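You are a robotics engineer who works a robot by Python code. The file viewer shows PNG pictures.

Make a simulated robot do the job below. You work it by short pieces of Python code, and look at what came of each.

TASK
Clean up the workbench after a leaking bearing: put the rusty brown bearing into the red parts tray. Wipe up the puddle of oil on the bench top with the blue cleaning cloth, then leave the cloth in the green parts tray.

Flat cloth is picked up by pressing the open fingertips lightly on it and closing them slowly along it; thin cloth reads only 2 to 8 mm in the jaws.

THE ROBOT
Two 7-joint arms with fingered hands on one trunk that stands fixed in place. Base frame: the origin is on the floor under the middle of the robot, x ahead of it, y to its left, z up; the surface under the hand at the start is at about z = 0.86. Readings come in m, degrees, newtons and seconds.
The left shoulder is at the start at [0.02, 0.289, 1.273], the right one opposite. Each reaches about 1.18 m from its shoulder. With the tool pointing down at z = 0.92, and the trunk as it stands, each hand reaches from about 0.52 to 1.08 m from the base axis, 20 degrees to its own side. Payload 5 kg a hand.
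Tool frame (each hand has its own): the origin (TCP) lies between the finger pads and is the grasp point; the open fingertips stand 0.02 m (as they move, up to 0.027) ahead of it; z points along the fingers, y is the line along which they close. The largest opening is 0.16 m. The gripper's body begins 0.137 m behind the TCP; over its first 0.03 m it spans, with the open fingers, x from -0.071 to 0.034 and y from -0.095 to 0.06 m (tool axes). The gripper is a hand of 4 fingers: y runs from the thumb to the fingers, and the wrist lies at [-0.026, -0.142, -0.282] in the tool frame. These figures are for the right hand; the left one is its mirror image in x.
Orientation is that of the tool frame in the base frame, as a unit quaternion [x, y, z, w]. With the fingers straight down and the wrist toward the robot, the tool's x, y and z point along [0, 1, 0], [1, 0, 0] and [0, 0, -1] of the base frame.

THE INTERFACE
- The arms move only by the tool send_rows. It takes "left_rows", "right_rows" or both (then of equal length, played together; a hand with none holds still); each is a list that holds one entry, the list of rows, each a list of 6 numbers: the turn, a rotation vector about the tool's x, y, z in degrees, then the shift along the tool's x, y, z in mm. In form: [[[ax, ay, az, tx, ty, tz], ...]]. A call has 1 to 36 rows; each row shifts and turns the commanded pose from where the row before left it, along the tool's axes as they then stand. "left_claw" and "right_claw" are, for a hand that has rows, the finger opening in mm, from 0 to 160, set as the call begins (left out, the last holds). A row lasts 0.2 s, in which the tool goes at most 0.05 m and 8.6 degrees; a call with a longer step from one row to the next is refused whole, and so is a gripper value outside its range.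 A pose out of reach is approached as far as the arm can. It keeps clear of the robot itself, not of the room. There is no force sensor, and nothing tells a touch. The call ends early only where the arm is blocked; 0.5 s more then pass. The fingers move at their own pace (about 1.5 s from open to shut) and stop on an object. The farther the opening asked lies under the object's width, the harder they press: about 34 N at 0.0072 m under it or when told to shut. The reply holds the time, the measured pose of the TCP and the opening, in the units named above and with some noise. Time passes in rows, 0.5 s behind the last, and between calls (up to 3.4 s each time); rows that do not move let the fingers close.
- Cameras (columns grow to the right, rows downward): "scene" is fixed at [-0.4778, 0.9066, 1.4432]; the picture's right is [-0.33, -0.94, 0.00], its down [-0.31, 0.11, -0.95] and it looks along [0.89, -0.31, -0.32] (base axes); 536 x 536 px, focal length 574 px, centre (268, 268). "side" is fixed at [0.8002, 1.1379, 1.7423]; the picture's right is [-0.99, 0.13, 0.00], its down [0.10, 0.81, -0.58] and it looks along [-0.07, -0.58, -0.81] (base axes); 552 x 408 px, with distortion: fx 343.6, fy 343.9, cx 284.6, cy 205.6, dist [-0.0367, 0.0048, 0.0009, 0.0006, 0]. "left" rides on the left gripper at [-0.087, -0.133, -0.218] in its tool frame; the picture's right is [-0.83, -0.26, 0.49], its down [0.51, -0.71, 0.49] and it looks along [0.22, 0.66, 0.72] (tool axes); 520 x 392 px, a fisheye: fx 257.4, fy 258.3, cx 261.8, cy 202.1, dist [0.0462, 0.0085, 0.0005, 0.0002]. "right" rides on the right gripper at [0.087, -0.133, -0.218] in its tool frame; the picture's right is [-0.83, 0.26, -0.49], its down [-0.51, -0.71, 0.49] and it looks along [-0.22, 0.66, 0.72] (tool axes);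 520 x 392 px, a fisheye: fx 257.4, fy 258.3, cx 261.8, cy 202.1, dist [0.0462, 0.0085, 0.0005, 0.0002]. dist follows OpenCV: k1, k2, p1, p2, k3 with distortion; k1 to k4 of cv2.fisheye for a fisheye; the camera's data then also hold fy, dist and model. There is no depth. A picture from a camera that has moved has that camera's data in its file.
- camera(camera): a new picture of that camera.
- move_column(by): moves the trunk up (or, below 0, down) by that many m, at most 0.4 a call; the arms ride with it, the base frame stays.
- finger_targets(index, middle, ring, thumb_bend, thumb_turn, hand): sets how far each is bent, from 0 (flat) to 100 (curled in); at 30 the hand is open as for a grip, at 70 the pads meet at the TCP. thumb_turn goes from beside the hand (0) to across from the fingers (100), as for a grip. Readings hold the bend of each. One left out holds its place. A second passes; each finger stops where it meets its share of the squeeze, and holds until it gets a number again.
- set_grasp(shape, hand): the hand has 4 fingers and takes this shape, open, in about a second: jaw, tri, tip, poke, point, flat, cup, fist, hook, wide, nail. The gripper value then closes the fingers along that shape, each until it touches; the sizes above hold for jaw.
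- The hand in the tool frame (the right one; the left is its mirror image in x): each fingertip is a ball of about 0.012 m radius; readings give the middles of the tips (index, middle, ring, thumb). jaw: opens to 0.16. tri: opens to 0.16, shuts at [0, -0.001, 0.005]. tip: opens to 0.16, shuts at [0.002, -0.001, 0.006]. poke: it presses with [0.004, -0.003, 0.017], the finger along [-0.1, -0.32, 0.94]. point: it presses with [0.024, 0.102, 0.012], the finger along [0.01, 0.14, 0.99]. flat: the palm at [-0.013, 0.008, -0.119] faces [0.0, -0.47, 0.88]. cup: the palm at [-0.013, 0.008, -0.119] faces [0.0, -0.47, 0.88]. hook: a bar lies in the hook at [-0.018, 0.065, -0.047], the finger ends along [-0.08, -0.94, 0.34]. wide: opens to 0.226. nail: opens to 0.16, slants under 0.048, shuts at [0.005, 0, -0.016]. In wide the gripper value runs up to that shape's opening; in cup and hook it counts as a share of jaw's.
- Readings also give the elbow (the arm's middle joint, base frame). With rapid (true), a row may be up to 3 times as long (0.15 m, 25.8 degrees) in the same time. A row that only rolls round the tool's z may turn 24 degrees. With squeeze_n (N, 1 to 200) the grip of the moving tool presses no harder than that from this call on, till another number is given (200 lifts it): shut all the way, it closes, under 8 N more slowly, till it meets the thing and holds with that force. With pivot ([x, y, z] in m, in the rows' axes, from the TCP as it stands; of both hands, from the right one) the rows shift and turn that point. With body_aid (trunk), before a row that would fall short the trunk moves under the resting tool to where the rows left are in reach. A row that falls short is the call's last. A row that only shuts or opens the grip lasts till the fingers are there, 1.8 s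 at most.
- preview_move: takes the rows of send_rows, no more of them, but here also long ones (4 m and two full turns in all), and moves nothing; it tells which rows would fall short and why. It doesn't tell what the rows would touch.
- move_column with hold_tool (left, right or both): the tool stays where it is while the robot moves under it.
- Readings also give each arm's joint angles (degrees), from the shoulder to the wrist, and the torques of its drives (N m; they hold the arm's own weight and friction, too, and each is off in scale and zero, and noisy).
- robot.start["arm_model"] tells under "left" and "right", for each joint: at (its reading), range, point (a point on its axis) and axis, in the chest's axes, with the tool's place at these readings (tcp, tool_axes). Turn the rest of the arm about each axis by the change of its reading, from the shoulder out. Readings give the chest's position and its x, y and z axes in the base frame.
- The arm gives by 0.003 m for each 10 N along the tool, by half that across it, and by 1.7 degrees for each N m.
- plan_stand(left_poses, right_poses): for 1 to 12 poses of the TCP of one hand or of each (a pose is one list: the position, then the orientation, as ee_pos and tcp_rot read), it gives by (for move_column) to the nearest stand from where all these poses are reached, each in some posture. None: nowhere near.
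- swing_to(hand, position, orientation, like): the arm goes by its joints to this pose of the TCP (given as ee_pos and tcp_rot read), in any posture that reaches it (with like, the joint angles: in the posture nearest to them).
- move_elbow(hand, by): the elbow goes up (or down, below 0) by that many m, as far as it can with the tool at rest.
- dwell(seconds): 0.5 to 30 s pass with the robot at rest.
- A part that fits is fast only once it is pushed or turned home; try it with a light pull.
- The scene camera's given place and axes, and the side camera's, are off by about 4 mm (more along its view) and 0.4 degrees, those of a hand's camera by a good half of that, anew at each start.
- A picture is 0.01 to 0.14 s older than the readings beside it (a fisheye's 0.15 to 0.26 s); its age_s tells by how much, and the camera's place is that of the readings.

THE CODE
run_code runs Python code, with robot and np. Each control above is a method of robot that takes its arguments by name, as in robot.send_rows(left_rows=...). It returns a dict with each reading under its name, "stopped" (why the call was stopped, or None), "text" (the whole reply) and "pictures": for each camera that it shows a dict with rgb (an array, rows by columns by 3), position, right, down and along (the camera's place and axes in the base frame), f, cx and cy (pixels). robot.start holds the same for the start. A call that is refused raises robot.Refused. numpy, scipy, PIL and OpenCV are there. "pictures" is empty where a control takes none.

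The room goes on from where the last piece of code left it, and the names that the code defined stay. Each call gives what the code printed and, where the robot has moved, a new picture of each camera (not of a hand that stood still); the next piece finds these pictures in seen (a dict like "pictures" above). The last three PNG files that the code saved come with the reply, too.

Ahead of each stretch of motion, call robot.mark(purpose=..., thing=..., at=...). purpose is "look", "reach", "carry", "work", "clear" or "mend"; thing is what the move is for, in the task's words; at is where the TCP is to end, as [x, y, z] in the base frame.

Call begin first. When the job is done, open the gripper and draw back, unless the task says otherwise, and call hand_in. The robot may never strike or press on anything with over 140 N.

Request:
begin()

```text
The code runs in /workdir/runs/start0.
clock: 0.0
left_ee_pos: [0.4371, 0.5462, 1.0531]
left_tcp_rot: [0.707, 0.707, -0.002, 0.0]
left_grip_width: 0.1595
left_shape: jaw
left_bend: [30.0, 30.0, 30.0, 30.0, 97.0]
left_fingertips: [[-0.0115, 0.0902, 0.0049], [0.0193, 0.0925, 0.0056], [0.0474, 0.0927, 0.0006], [-0.0004, -0.0933, 0.0026]]
left_joint angles: [170.1, 14.3, -44.1, 135.3, -90.6, 22.9, 49.7]
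left_joint torques: [19.32, -24.27, -0.83, -13.71, 0.73, 3.14, 0.01]
left_elbow: [0.1168, 0.4252, 1.6903]
right_ee_pos: [0.6849, 0.0997, 1.0444]
right_tcp_rot: [0.707, 0.707, -0.002, 0.0]
right_grip_width: 0.1597
right_shape: jaw
right_bend: [30.0, 30.0, 30.0, 30.0, 97.0]
right_fingertips: [[0.0107, 0.0911, 0.0053], [-0.0189, 0.0926, 0.0062], [-0.0484, 0.0935, 0.0002], [0.0002, -0.0935, 0.0026]]
right_joint angles: [128.4, -0.5, 52.2, 95.4, 87.2, 52.1, -83.4]
right_joint torques: [50.21, 10.17, 16.89, -15.22, -2.3, 0.26, 0.2]
right_elbow: [0.3827, -0.2573, 1.5321]
trunk travel left (down, up): [-0.275, 0.415]
chest position: [0.0095, 0.0045, 1.2729]
chest axes: [[1.0, 0.0002, -0.0061], [-0.0002, 1.0, -0.0033], [0.0061, 0.0033, 1.0]]
at 0 s; pictures: scene, right, left, side
```

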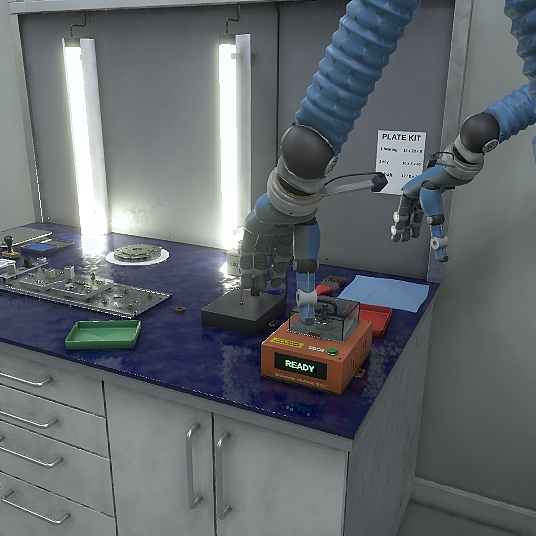

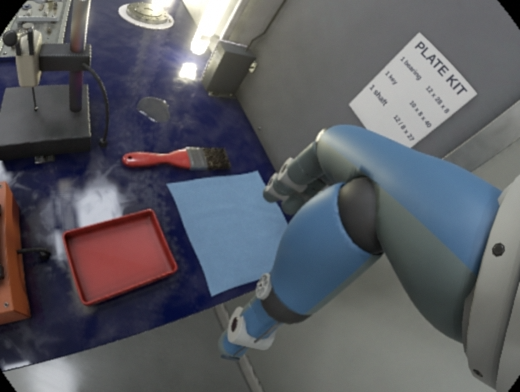

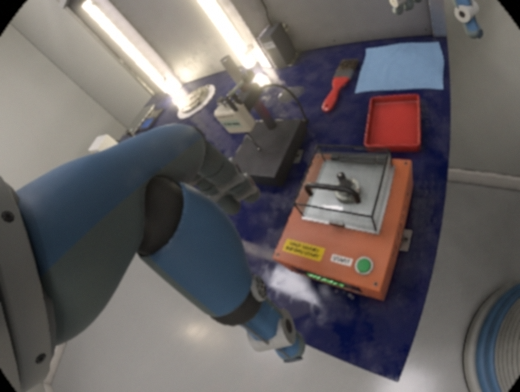

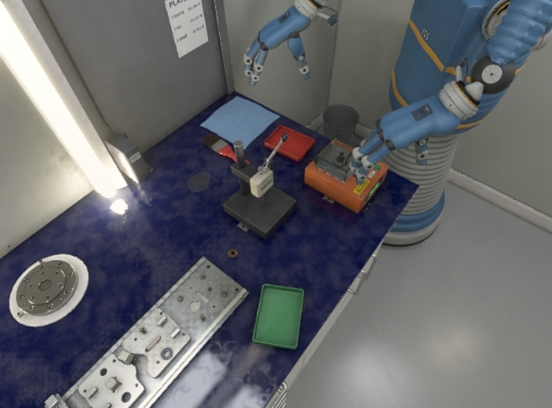

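```python
from PIL import Image
import cv2, json
S=robot.start
print(S.keys())
for k,p in S['pictures'].items():
    print(k,{kk:(vv if kk!='rgb' else vv.shape) for kk,vv in p.items()})
print(S['arm_model'])
def up(p,name,s=3,box=None):
    im=Image.fromarray(p['rgb'] if isinstance(p,dict) else p)
    if box: im=im.crop(box)
    im=im.resize((int(im.width*s),int(im.height*s)),Image.BICUBIC); im.save(name)
up(S['pictures']['side'],'side.png',3)
up(S['pictures']['scene'],'scene.png',3)
up(S['pictures']['right'],'right.png',3)
```

```text
dict_keys(['stopped', 'text', 'clock', 'left_ee_pos', 'left_tcp_rot', 'left_grip_width', 'left_shape', 'left_bend', 'left_fingertips', 'left_joint angles', 'left_joint torques', 'left_elbow', 'right_ee_pos', 'right_tcp_rot', 'right_grip_width', 'right_shape', 'right_bend', 'right_fingertips', 'right_joint angles', 'right_joint torques', 'right_elbow', 'trunk travel left (down, up)', 'chest position', 'chest axes', 'pictures', 'arm_model'])
scene {'position': array([-0.4778,  0.9066,  1.4432]), 'right': array([-0.3319, -0.9433,  0.    ]), 'down': array([-0.306 ,  0.1077, -0.9459]), 'along': array([ 0.8923, -0.3139, -0.3244]), 'f': 573.9, 'cx': 268.0, 'cy': 268.0, 'age_s': 0.096, 'rgb': (536, 536, 3)}
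right {'position': array([0.554 , 0.1867, 1.2638]), 'right': array([ 0.2601, -0.8333,  0.4879]), 'down': array([-0.7105, -0.5073, -0.4877]), 'along': array([ 0.6538, -0.2198, -0.724 ]), 'f': 257.4, 'cx': 261.8, 'cy': 202.1, 'fy': 258.3, 'dist': array([0.0462, 0.0085, 0.0005, 0.0002]), 'model': 'fisheye', 'age_s': 0.187, 'rgb': (392, 520, 3)}
left {'position': array([0.3059, 0.4599, 1.2733]), 'right': array([-0.259 , -0.8347, -0.4861]), 'down': array([-0.7106,  0.5055, -0.4894]), 'along': array([ 0.6542,  0.2187, -0.724 ]), 'f': 257.4, 'cx': 261.8, 'cy': 202.1, 'fy': 258.3, 'dist': array([0.0462, 0.0085, 0.0005, 0.0002]), 'model': 'fisheye', 'age_s': 0.17, 'rgb': (392, 520, 3)}
side {'position': array([0.8002, 1.1379, 1.7423]), 'right': array([-0.9917,  0.1283,  0.    ]), 'down': array([ 0.1045,  0.8074, -0.5807]), 'along': array([-0.0745, -0.5759, -0.8141]), 'f': 343.6, 'cx': 284.6, 'cy': 205.6, 'fy': 343.9, 'dist': array([-0.0367,  0.0048,  0.0009,  0.0006,  0.    ]), 'model': 'radial', 'age_s': 0.124, 'rgb': (408, 552, 3)}
{'left': {'at': [170.12, 14.3, -44.11, 135.32, -90.63, 22.87, 49.74], 'range': [[-66.0, 170.0], [-23.0, 147.0], [-147.0, 147.0], [2.0, 144.0], [-164.0, 164.0], [-115.0, 115.0], [-172.0, 172.0]], 'point': [[0.0122, 0.2041, 0.0017], [0.0122, 0.2849, 0.0019], [0.0337, 0.3176, 0.1303], [0.1075, 0.4174, 0.4197], [0.1762, 0.4798, 0.3196], [0.2783, 0.5644, 0.0722], [0.3119, 0.5647, 0.0286]], 'axis': [[0.0, -1.0, -0.0033], [-0.9862, -0.0006, 0.1656], [-0.1604, -0.2439, -0.9564], [-0.7158, 0.6959, -0.0574], [-0.3638, -0.3015, 0.8813], [-0.6039, -0.6441, -0.4696], [-0.6108, -0.0045, 0.7917]], 'slides': [False, False, False, False, False, False, False], 'tcp': [0.4239, 0.5396, -0.2083], 'tool_axes': [[-0.0005, 1.0, 0.0054], [0.9999, 0.0004, 0.0114], [0.0113, 0.0054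, -0.9999]]}, 'right': {'at': [128.41, -0.55, 52.16, 95.44, 87.18, 52.11, -83.36], 'range': [[-66.0, 170.0], [-23.0, 147.0], [-147.0, 147.0], [2.0, 144.0], [-164.0, 164.0], [-115.0, 115.0], [-172.0, 172.0]], 'point': [[0.0122, -0.2124, 0.0003], [0.0122, -0.2932, 0.0001], [0.1168, -0.2922, 0.084], [0.374, -0.2625, 0.2634], [0.4421, -0.1556, 0.2124], [0.527, 0.0653, 0.0615], [0.5606, 0.0655, 0.0179]], 'axis': [[0.0, -1.0, -0.0033], [0.6261, 0.0026, -0.7797], [0.7797, 0.0075, 0.6261], [-0.499, 0.6114, 0.6141], [0.3026, 0.787, -0.5376], [-0.7865, -0.1125, -0.6073], [0.6108, 0.0046, -0.7918]], 'slides': [False, False, False, False, False, False, False], 'tcp': [0.6726, 0.0933, -0.2187], 'tool_axes': [[-0.0003, 1.0, 0.0056], [0.9999, 0.0002, 0.0112], [0.0112, 0.0056, -0.9999]]}}
at 0 s; pictures: side.png, scene.png, right.png
```

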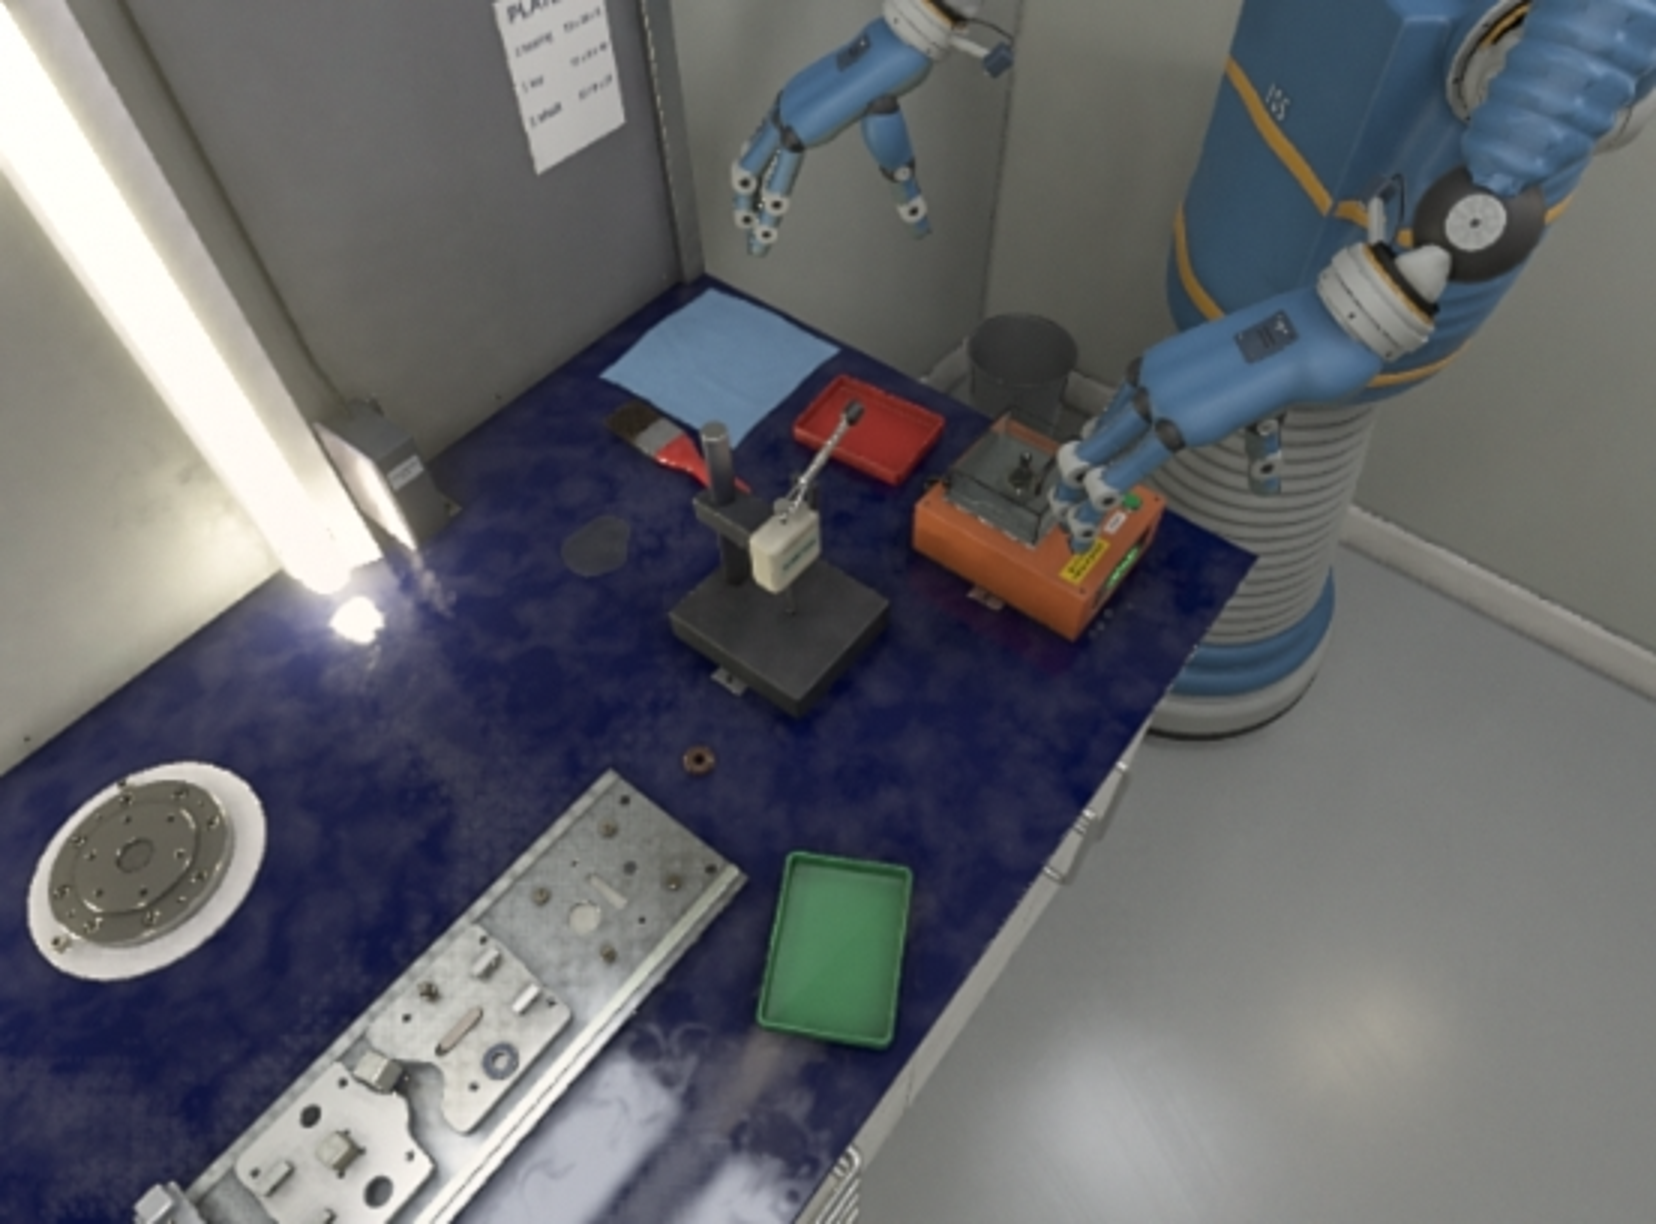

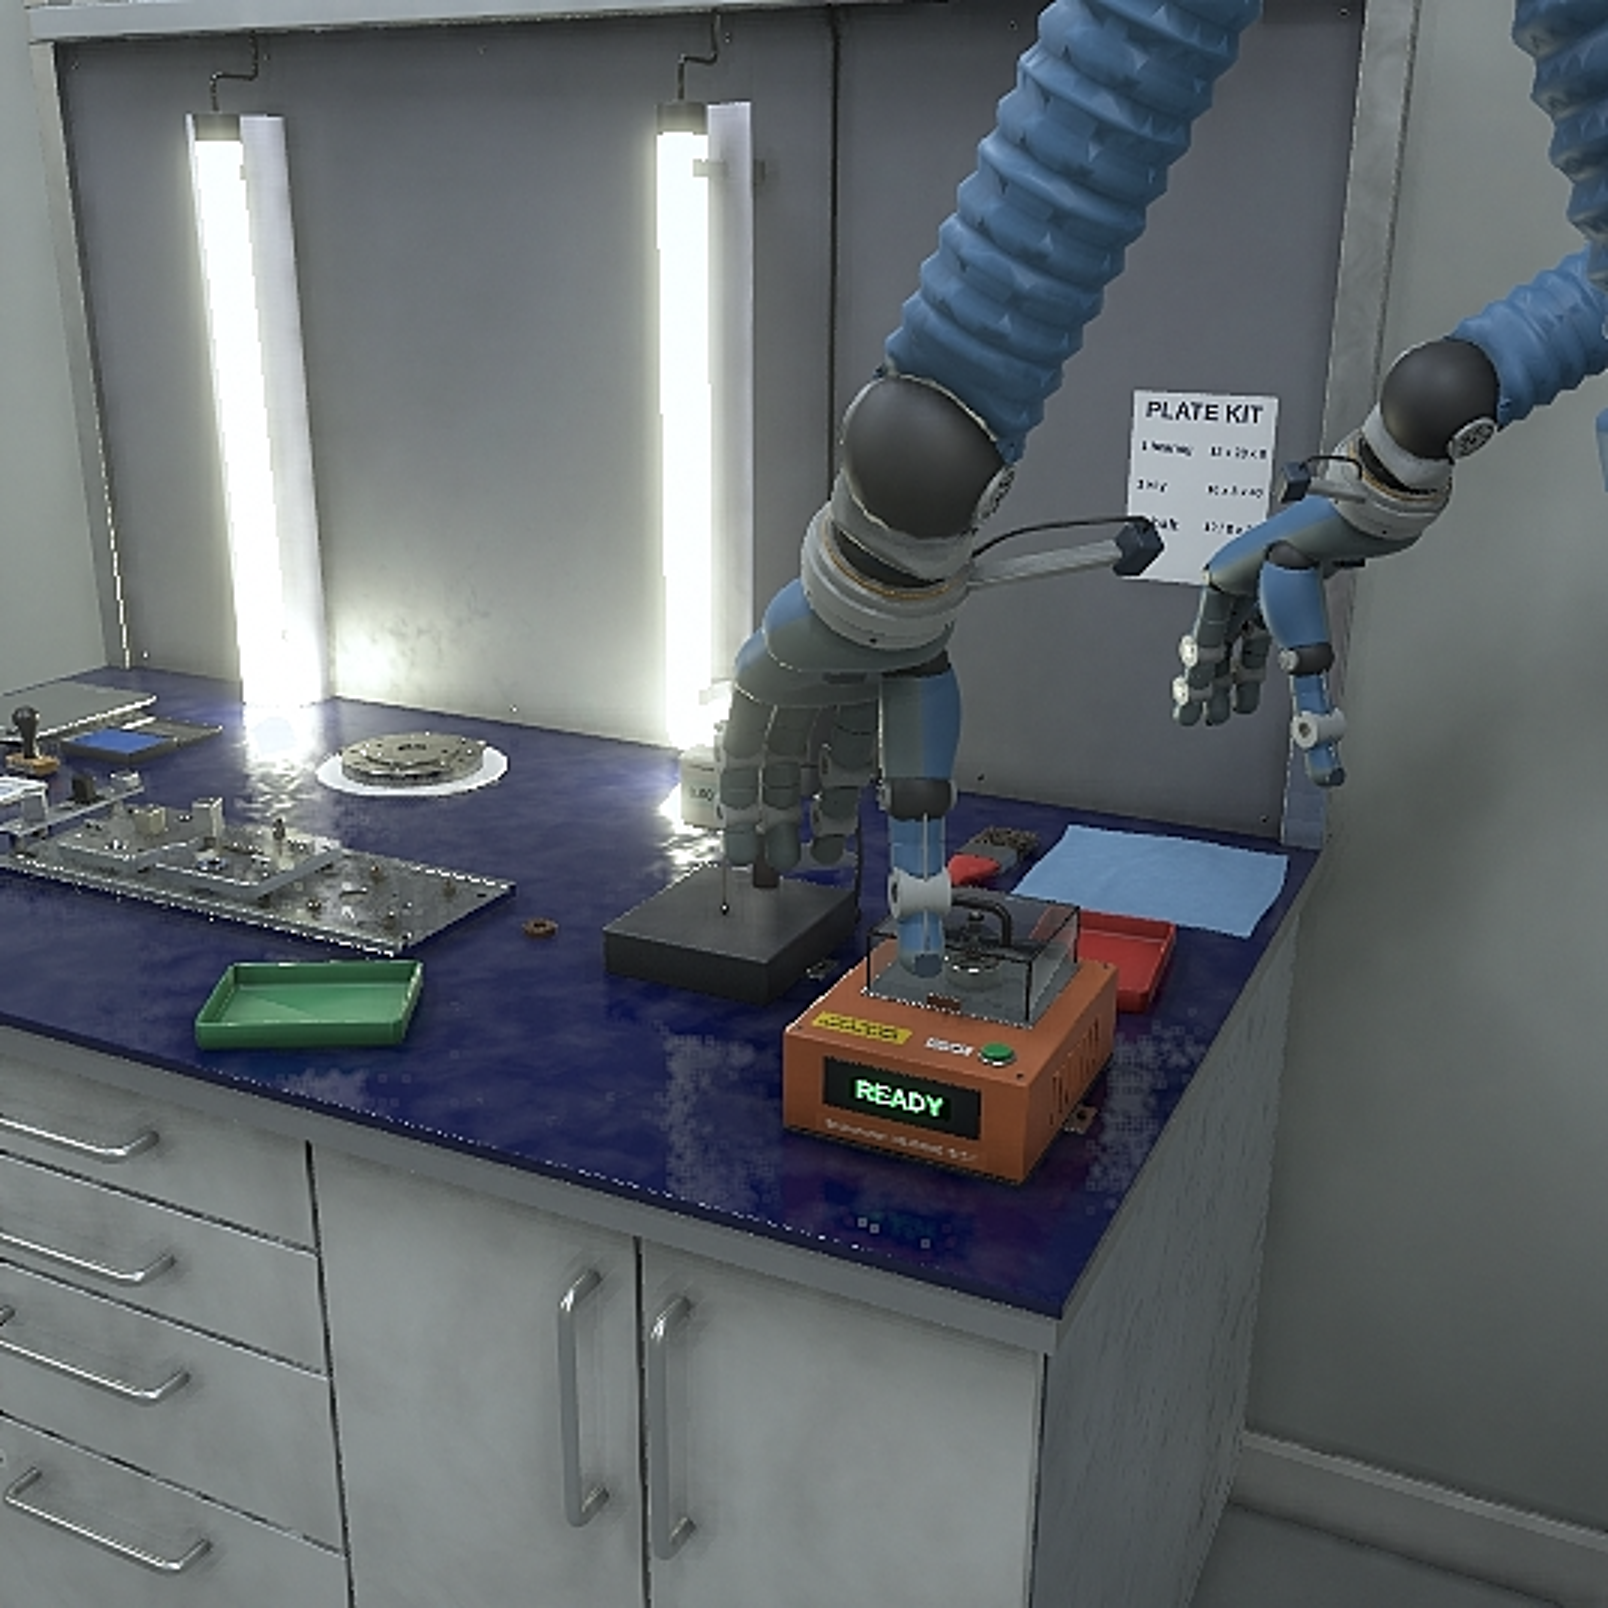

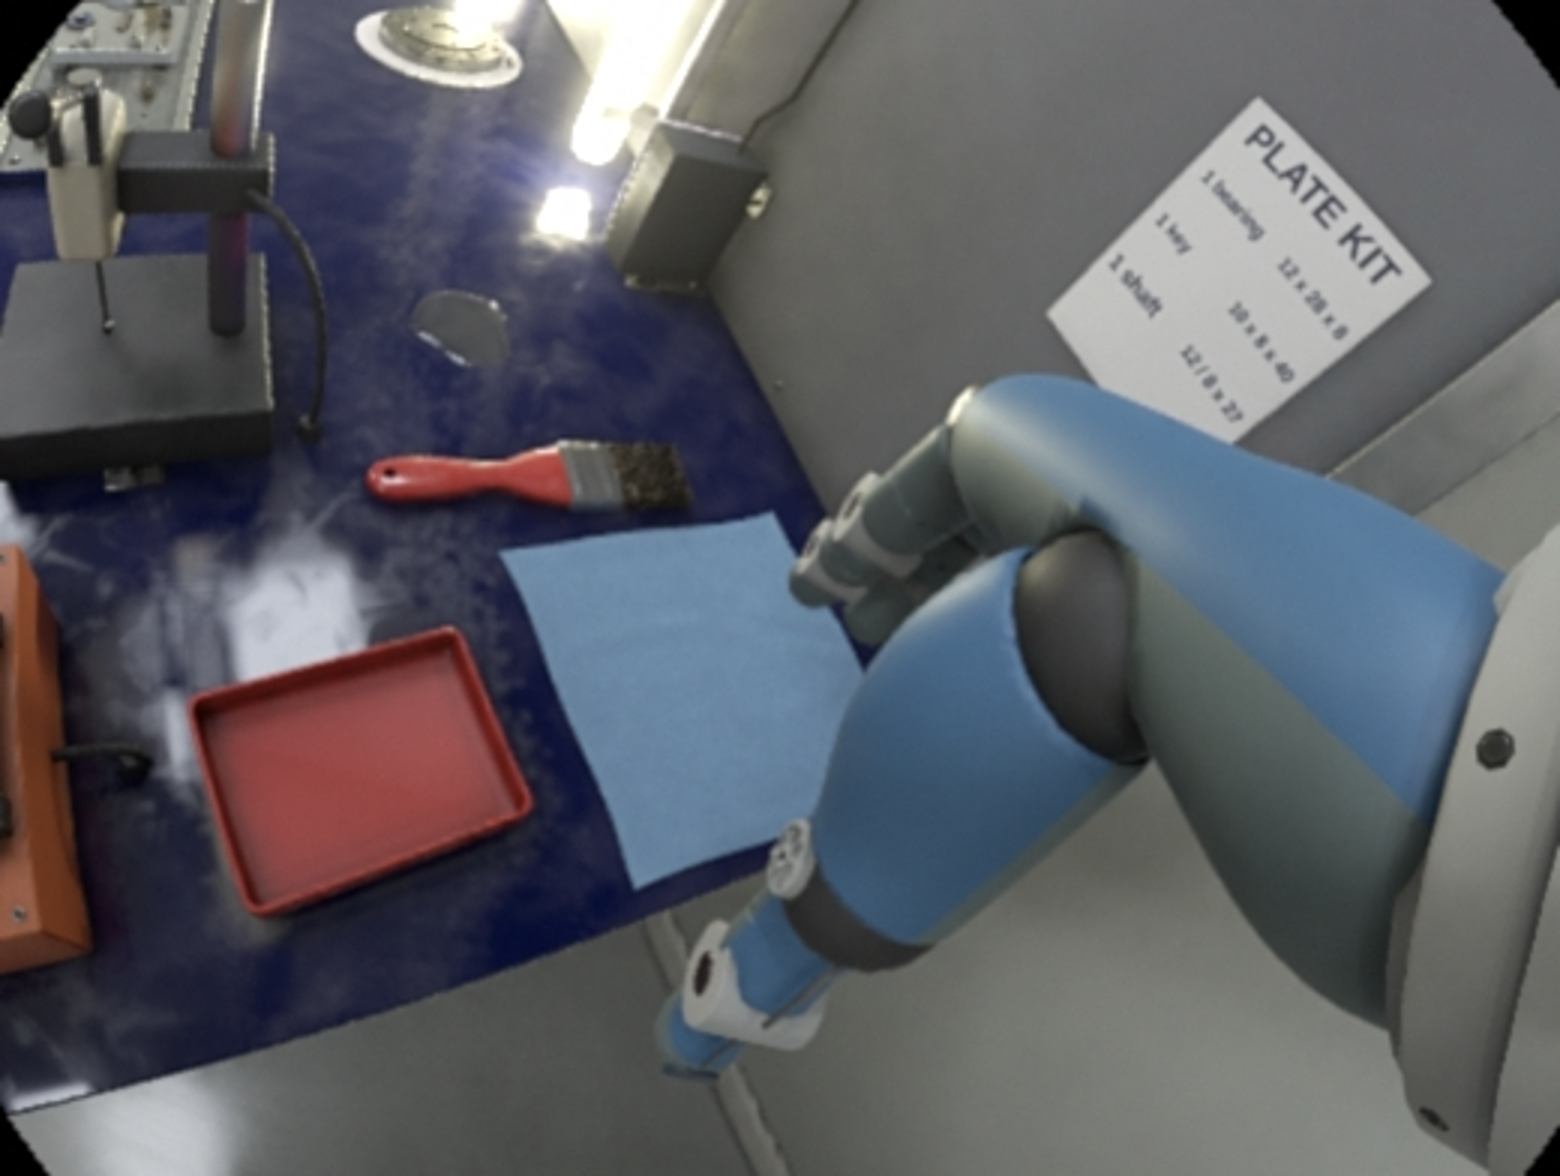

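```python
from scipy.spatial.transform import Rotation as Rot
def camR(p): return np.array([p['right'],p['down'],p['along']]).T
def K(p): return np.array([[p['f'],0,p['cx']],[0,p.get('fy',p['f']),p['cy']],[0,0,1.]])
def ray(p,uv):
    uv=np.array(uv,float).reshape(-1,1,2)
    m=p.get('model')
    if m=='fisheye': n=cv2.fisheye.undistortPoints(uv,K(p),np.array(p['dist']))
    elif m=='radial': n=cv2.undistortPoints(uv,K(p),np.array(p['dist']))
    else: n=cv2.undistortPoints(uv,K(p),None)
    n=n.reshape(-1,2); d=np.c_[n,np.ones(len(n))]@camR(p).T
    d/=np.linalg.norm(d,axis=1)[:,None]
    return d[0] if len(d)==1 else d
def proj(p,X):
    X=np.array(X,float).reshape(-1,3); c=(X-p['position'])@camR(p)
    m=p.get('model'); k=K(p)
    if m=='fisheye':
        r=np.hypot(c[:,0],c[:,1]); th=np.arctan2(r,c[:,2]); D=p['dist']
        td=th*(1+D[0]*th**2+D[1]*th**4+D[2]*th**6+D[3]*th**8)
        n=c[:,:2]*(td/np.maximum(r,1e-9))[:,None]
    else:
        n=c[:,:2]/c[:,2:3]
        if m=='radial':
            k1,k2,p1,p2,k3=p['dist']; x,y=n[:,0],n[:,1]; r2=x*x+y*y
            s=1+k1*r2+k2*r2**2+k3*r2**3
            n=np.c_[x*s+2*p1*x*y+p2*(r2+2*x*x),y*s+p1*(r2+2*y*y)+2*p2*x*y]
    uv=n*[k[0,0],k[1,1]]+[k[0,2],k[1,2]]
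    return uv[0] if len(uv)==1 else uv
def onz(p,uv,z):
    d=ray(p,uv).reshape(-1,3); t=(z-p['position'][2])/d[:,2]
    X=p['position']+d*t[:,None]
    return X[0] if len(X)==1 else X
def tri(*obs):
    A=np.zeros((3,3));b=np.zeros(3)
    for p,uv in obs:
        d=ray(p,uv);M=np.eye(3)-np.outer(d,d);A+=M;b+=M@p['position']
    X=np.linalg.solve(A,b)
    return X,[np.round(proj(p,X)-uv,1) for p,uv in obs]
def ortho(p,z,xr,yr,res,name=None,grid=0.05):
    xs=np.arange(xr[1],xr[0],-res); ys=np.arange(yr[1],yr[0],-res)
    Xg,Yg=np.meshgrid(xs,ys,indexing='ij')
    uv=proj(p,np.c_[Xg.ravel(),Yg.ravel(),np.full(Xg.size,z)]).astype(np.float32)
    im=cv2.remap(p['rgb'],uv[:,0].reshape(Xg.shape),uv[:,1].reshape(Xg.shape),cv2.INTER_CUBIC)
    im=np.ascontiguousarray(im)
    if grid:
        ov=im.copy()
        for x in np.arange(np.ceil(xr[0]/grid)*grid,xr[1],grid):
            r=int(round((xr[1]-x)/res)); cv2.line(ov,(0,r),(im.shape[1],r),(255,255,0),1); cv2.putText(im,'%.2f'%x,(0,r-2),0,0.4,(255,255,0),1);cv2.putText(ov,'%.2f'%x,(0,r-2),0,0.4,(255,255,0),1)
        for y in np.arange(np.ceil(yr[0]/grid)*grid,yr[1],grid):
            c=int(round((yr[1]-y)/res)); cv2.line(ov,(c,0),(c,im.shape[0]),(255,255,0),1); cv2.putText(im,'%.2f'%y,(c+2,10),0,0.4,(255,255,0),1);cv2.putText(ov,'%.2f'%y,(c+2,10),0,0.4,(255,255,0),1)
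        im=cv2.addWeighted(im,0.7,ov,0.3,0)
    if name: Image.fromarray(im).save(name)
    return im
P0=S['pictures']
def q(u,v): return ((u+0.5)/3-0.5,(v+0.5)/3-0.5)
np.set_printoptions(precision=4,suppress=True,linewidth=150)
print('bearing',tri((P0['side'],q(699,759)),(P0['scene'],q(539,926))))
print('cloth c1',tri((P0['side'],q(838,350)),(P0['scene'],q(1250,937)),(P0['right'],q(637,887))))
print('cloth c2',tri((P0['side'],q(601,375)),(P0['scene'],q(1070,826)),(P0['right'],q(773,513))))
print('cloth c3',tri((P0['side'],q(712,289)),(P0['scene'],q(1288,857))))
print('table corner',tri((P0['side'],q(1258,556)),(P0['scene'],q(1062,1317))))
print('puddle',tri((P0['side'],q(597,546)),(P0['right'],q(462,326))))
ortho(P0['side'],0.86,(0.2,1.3),(0.0,1.3),0.001,'o_side.png')
ortho(P0['right'],0.86,(0.4,1.2),(0.0,0.9),0.001,'o_right.png')
up(P0['left'],'left.png',3)
```

```text
bearing (array([0.8881, 0.666 , 0.8657]), [array([0.2, 1.1]), array([ 1. , -0.7])])
cloth c1 (array([0.687 , 0.088 , 0.8555]), [array([-0.1,  0.8]), array([ 0.5, -1. ]), array([-0.1,  0.8])])
cloth c2 (array([0.9921, 0.101 , 0.8589]), [array([-0.3,  1. ]), array([ 0.7, -1.7]), array([-0.7,  1.2])])
cloth c3 (array([ 0.8429, -0.0579,  0.8563]), [array([0., 1.]), array([ 0.9, -1.1])])
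table corner (array([0.2626, 0.4863, 0.8497]), [array([0.2, 1.5]), array([ 2.2, -2. ])])
puddle (array([0.9899, 0.3819, 0.8617]), [array([0.1, 0.1]), array([ 0.2, -0.1])])
at 0 s; pictures: o_side.png, o_right.png, left.png
```

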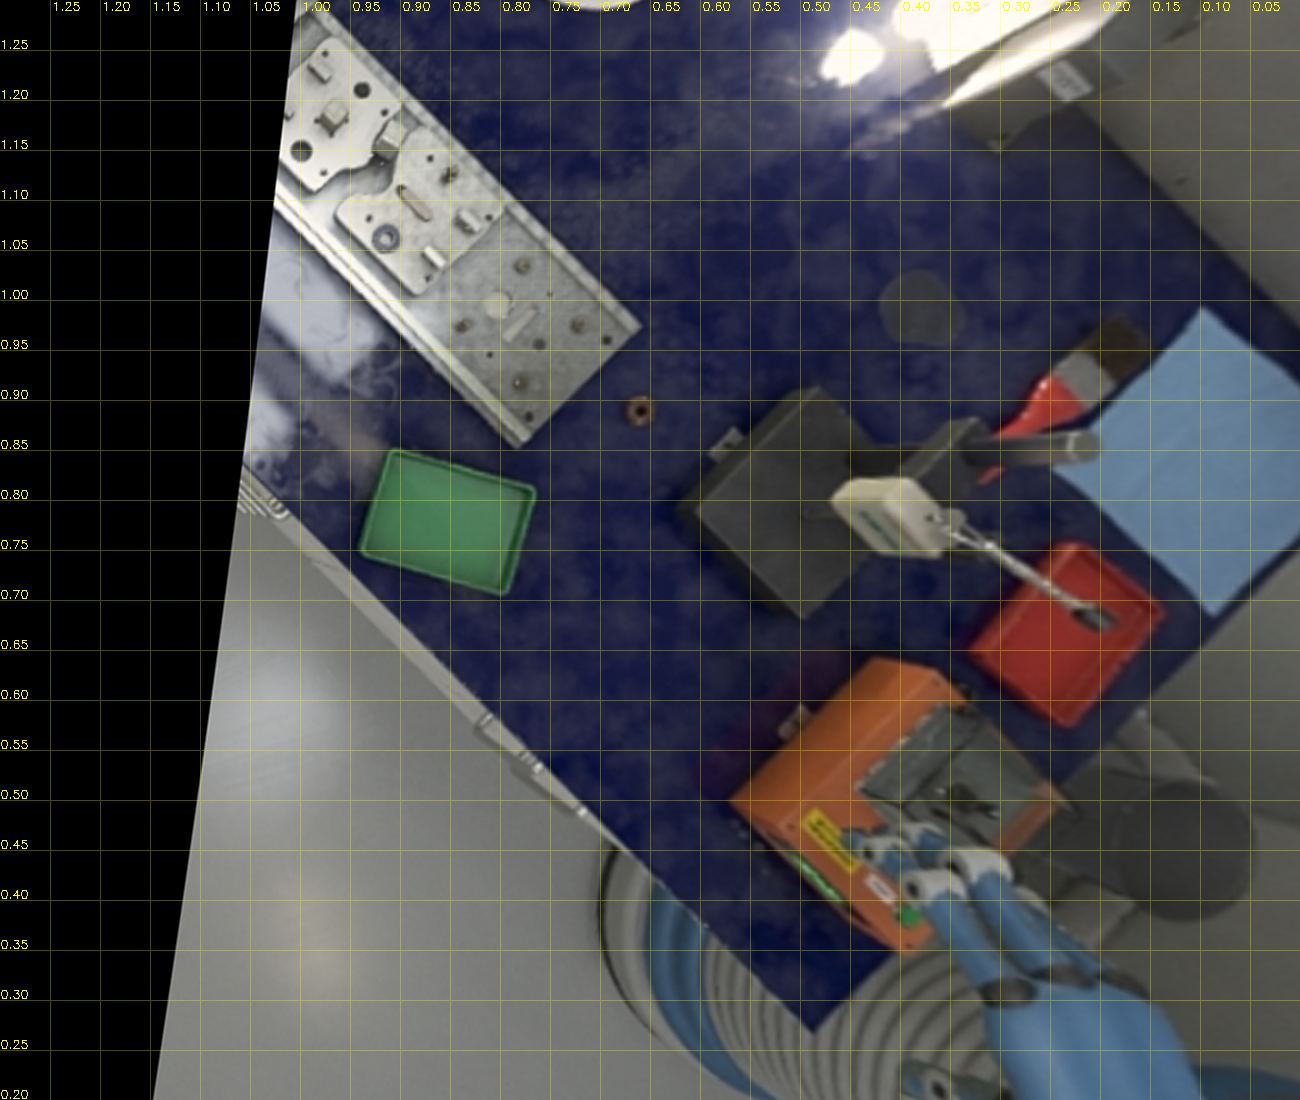

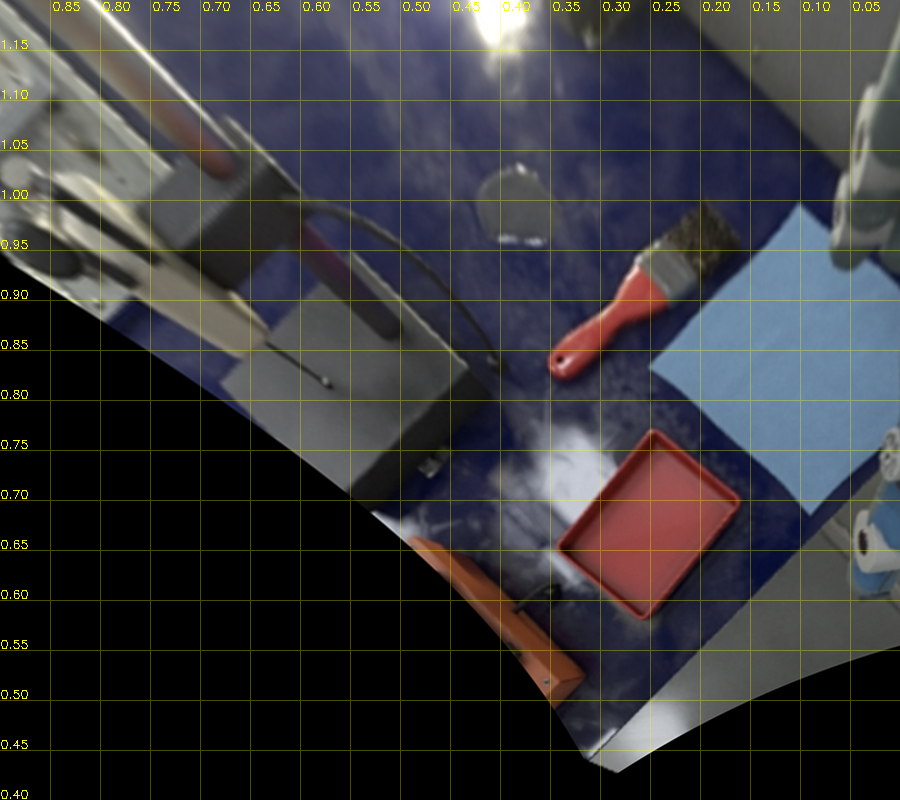

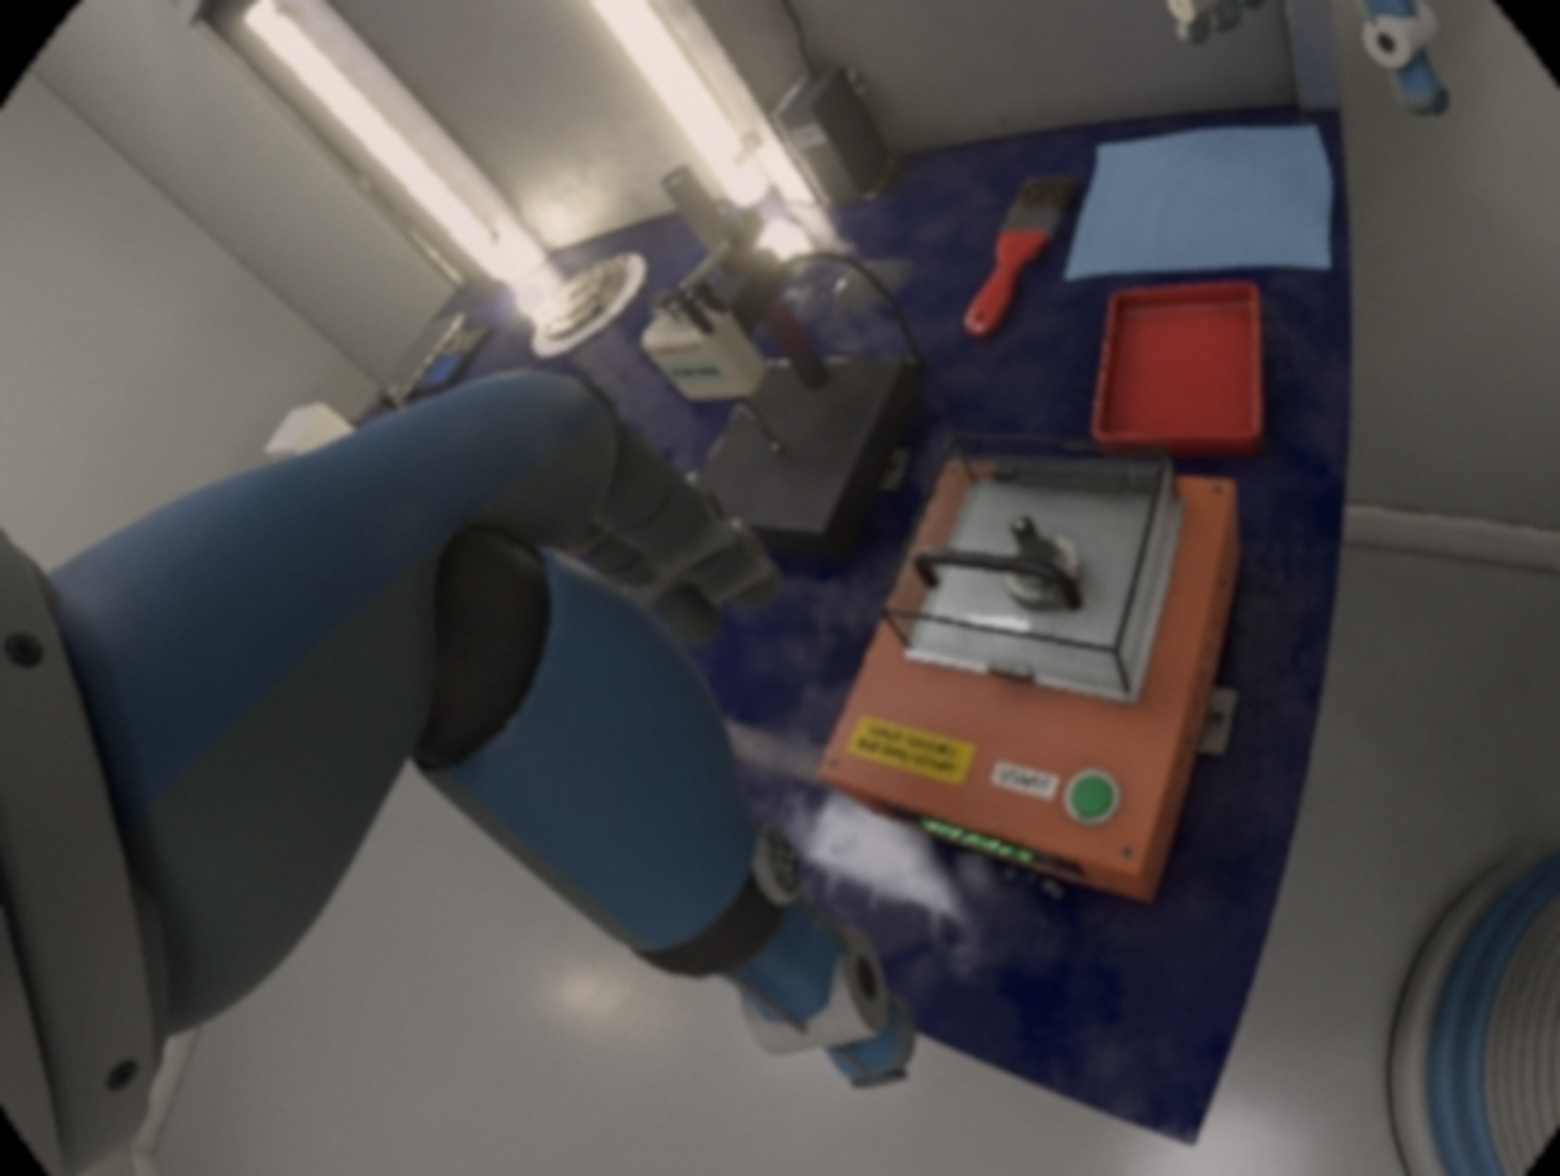

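```python
def zoom(p,box,s,name,grid=10):
    im=Image.fromarray(p['rgb']).crop(box); im=np.array(im.resize((im.width*s,im.height*s),Image.BICUBIC))
    ov=im.copy()
    if grid:
      for u in range(int(np.ceil(box[0]/grid)*grid),box[2],grid):
        c=int((u-box[0]+0.5)*s); cv2.line(ov,(c,0),(c,im.shape[0]),(255,255,0),1)
        for a in (im,ov): cv2.putText(a,str(u),(c+2,10),0,0.4,(255,255,0),1)
      for v in range(int(np.ceil(box[1]/grid)*grid),box[3],grid):
        r=int((v-box[1]+0.5)*s); cv2.line(ov,(0,r),(im.shape[1],r),(255,255,0),1)
        for a in (im,ov): cv2.putText(a,str(v),(0,r-2),0,0.4,(255,255,0),1)
    im=cv2.addWeighted(im,0.75,ov,0.25,0)
    if name: Image.fromarray(im).save(name)
    return im
zoom(P0['side'],(170,110,330,270),8,'z1.png')
zoom(P0['left'],(190,10,350,190),7,'z2.png')
zoom(P0['right'],(0,0,180,180),7,'z3.png')
```

```text
at 0 s; pictures: z1.png, z2.png, z3.png
```

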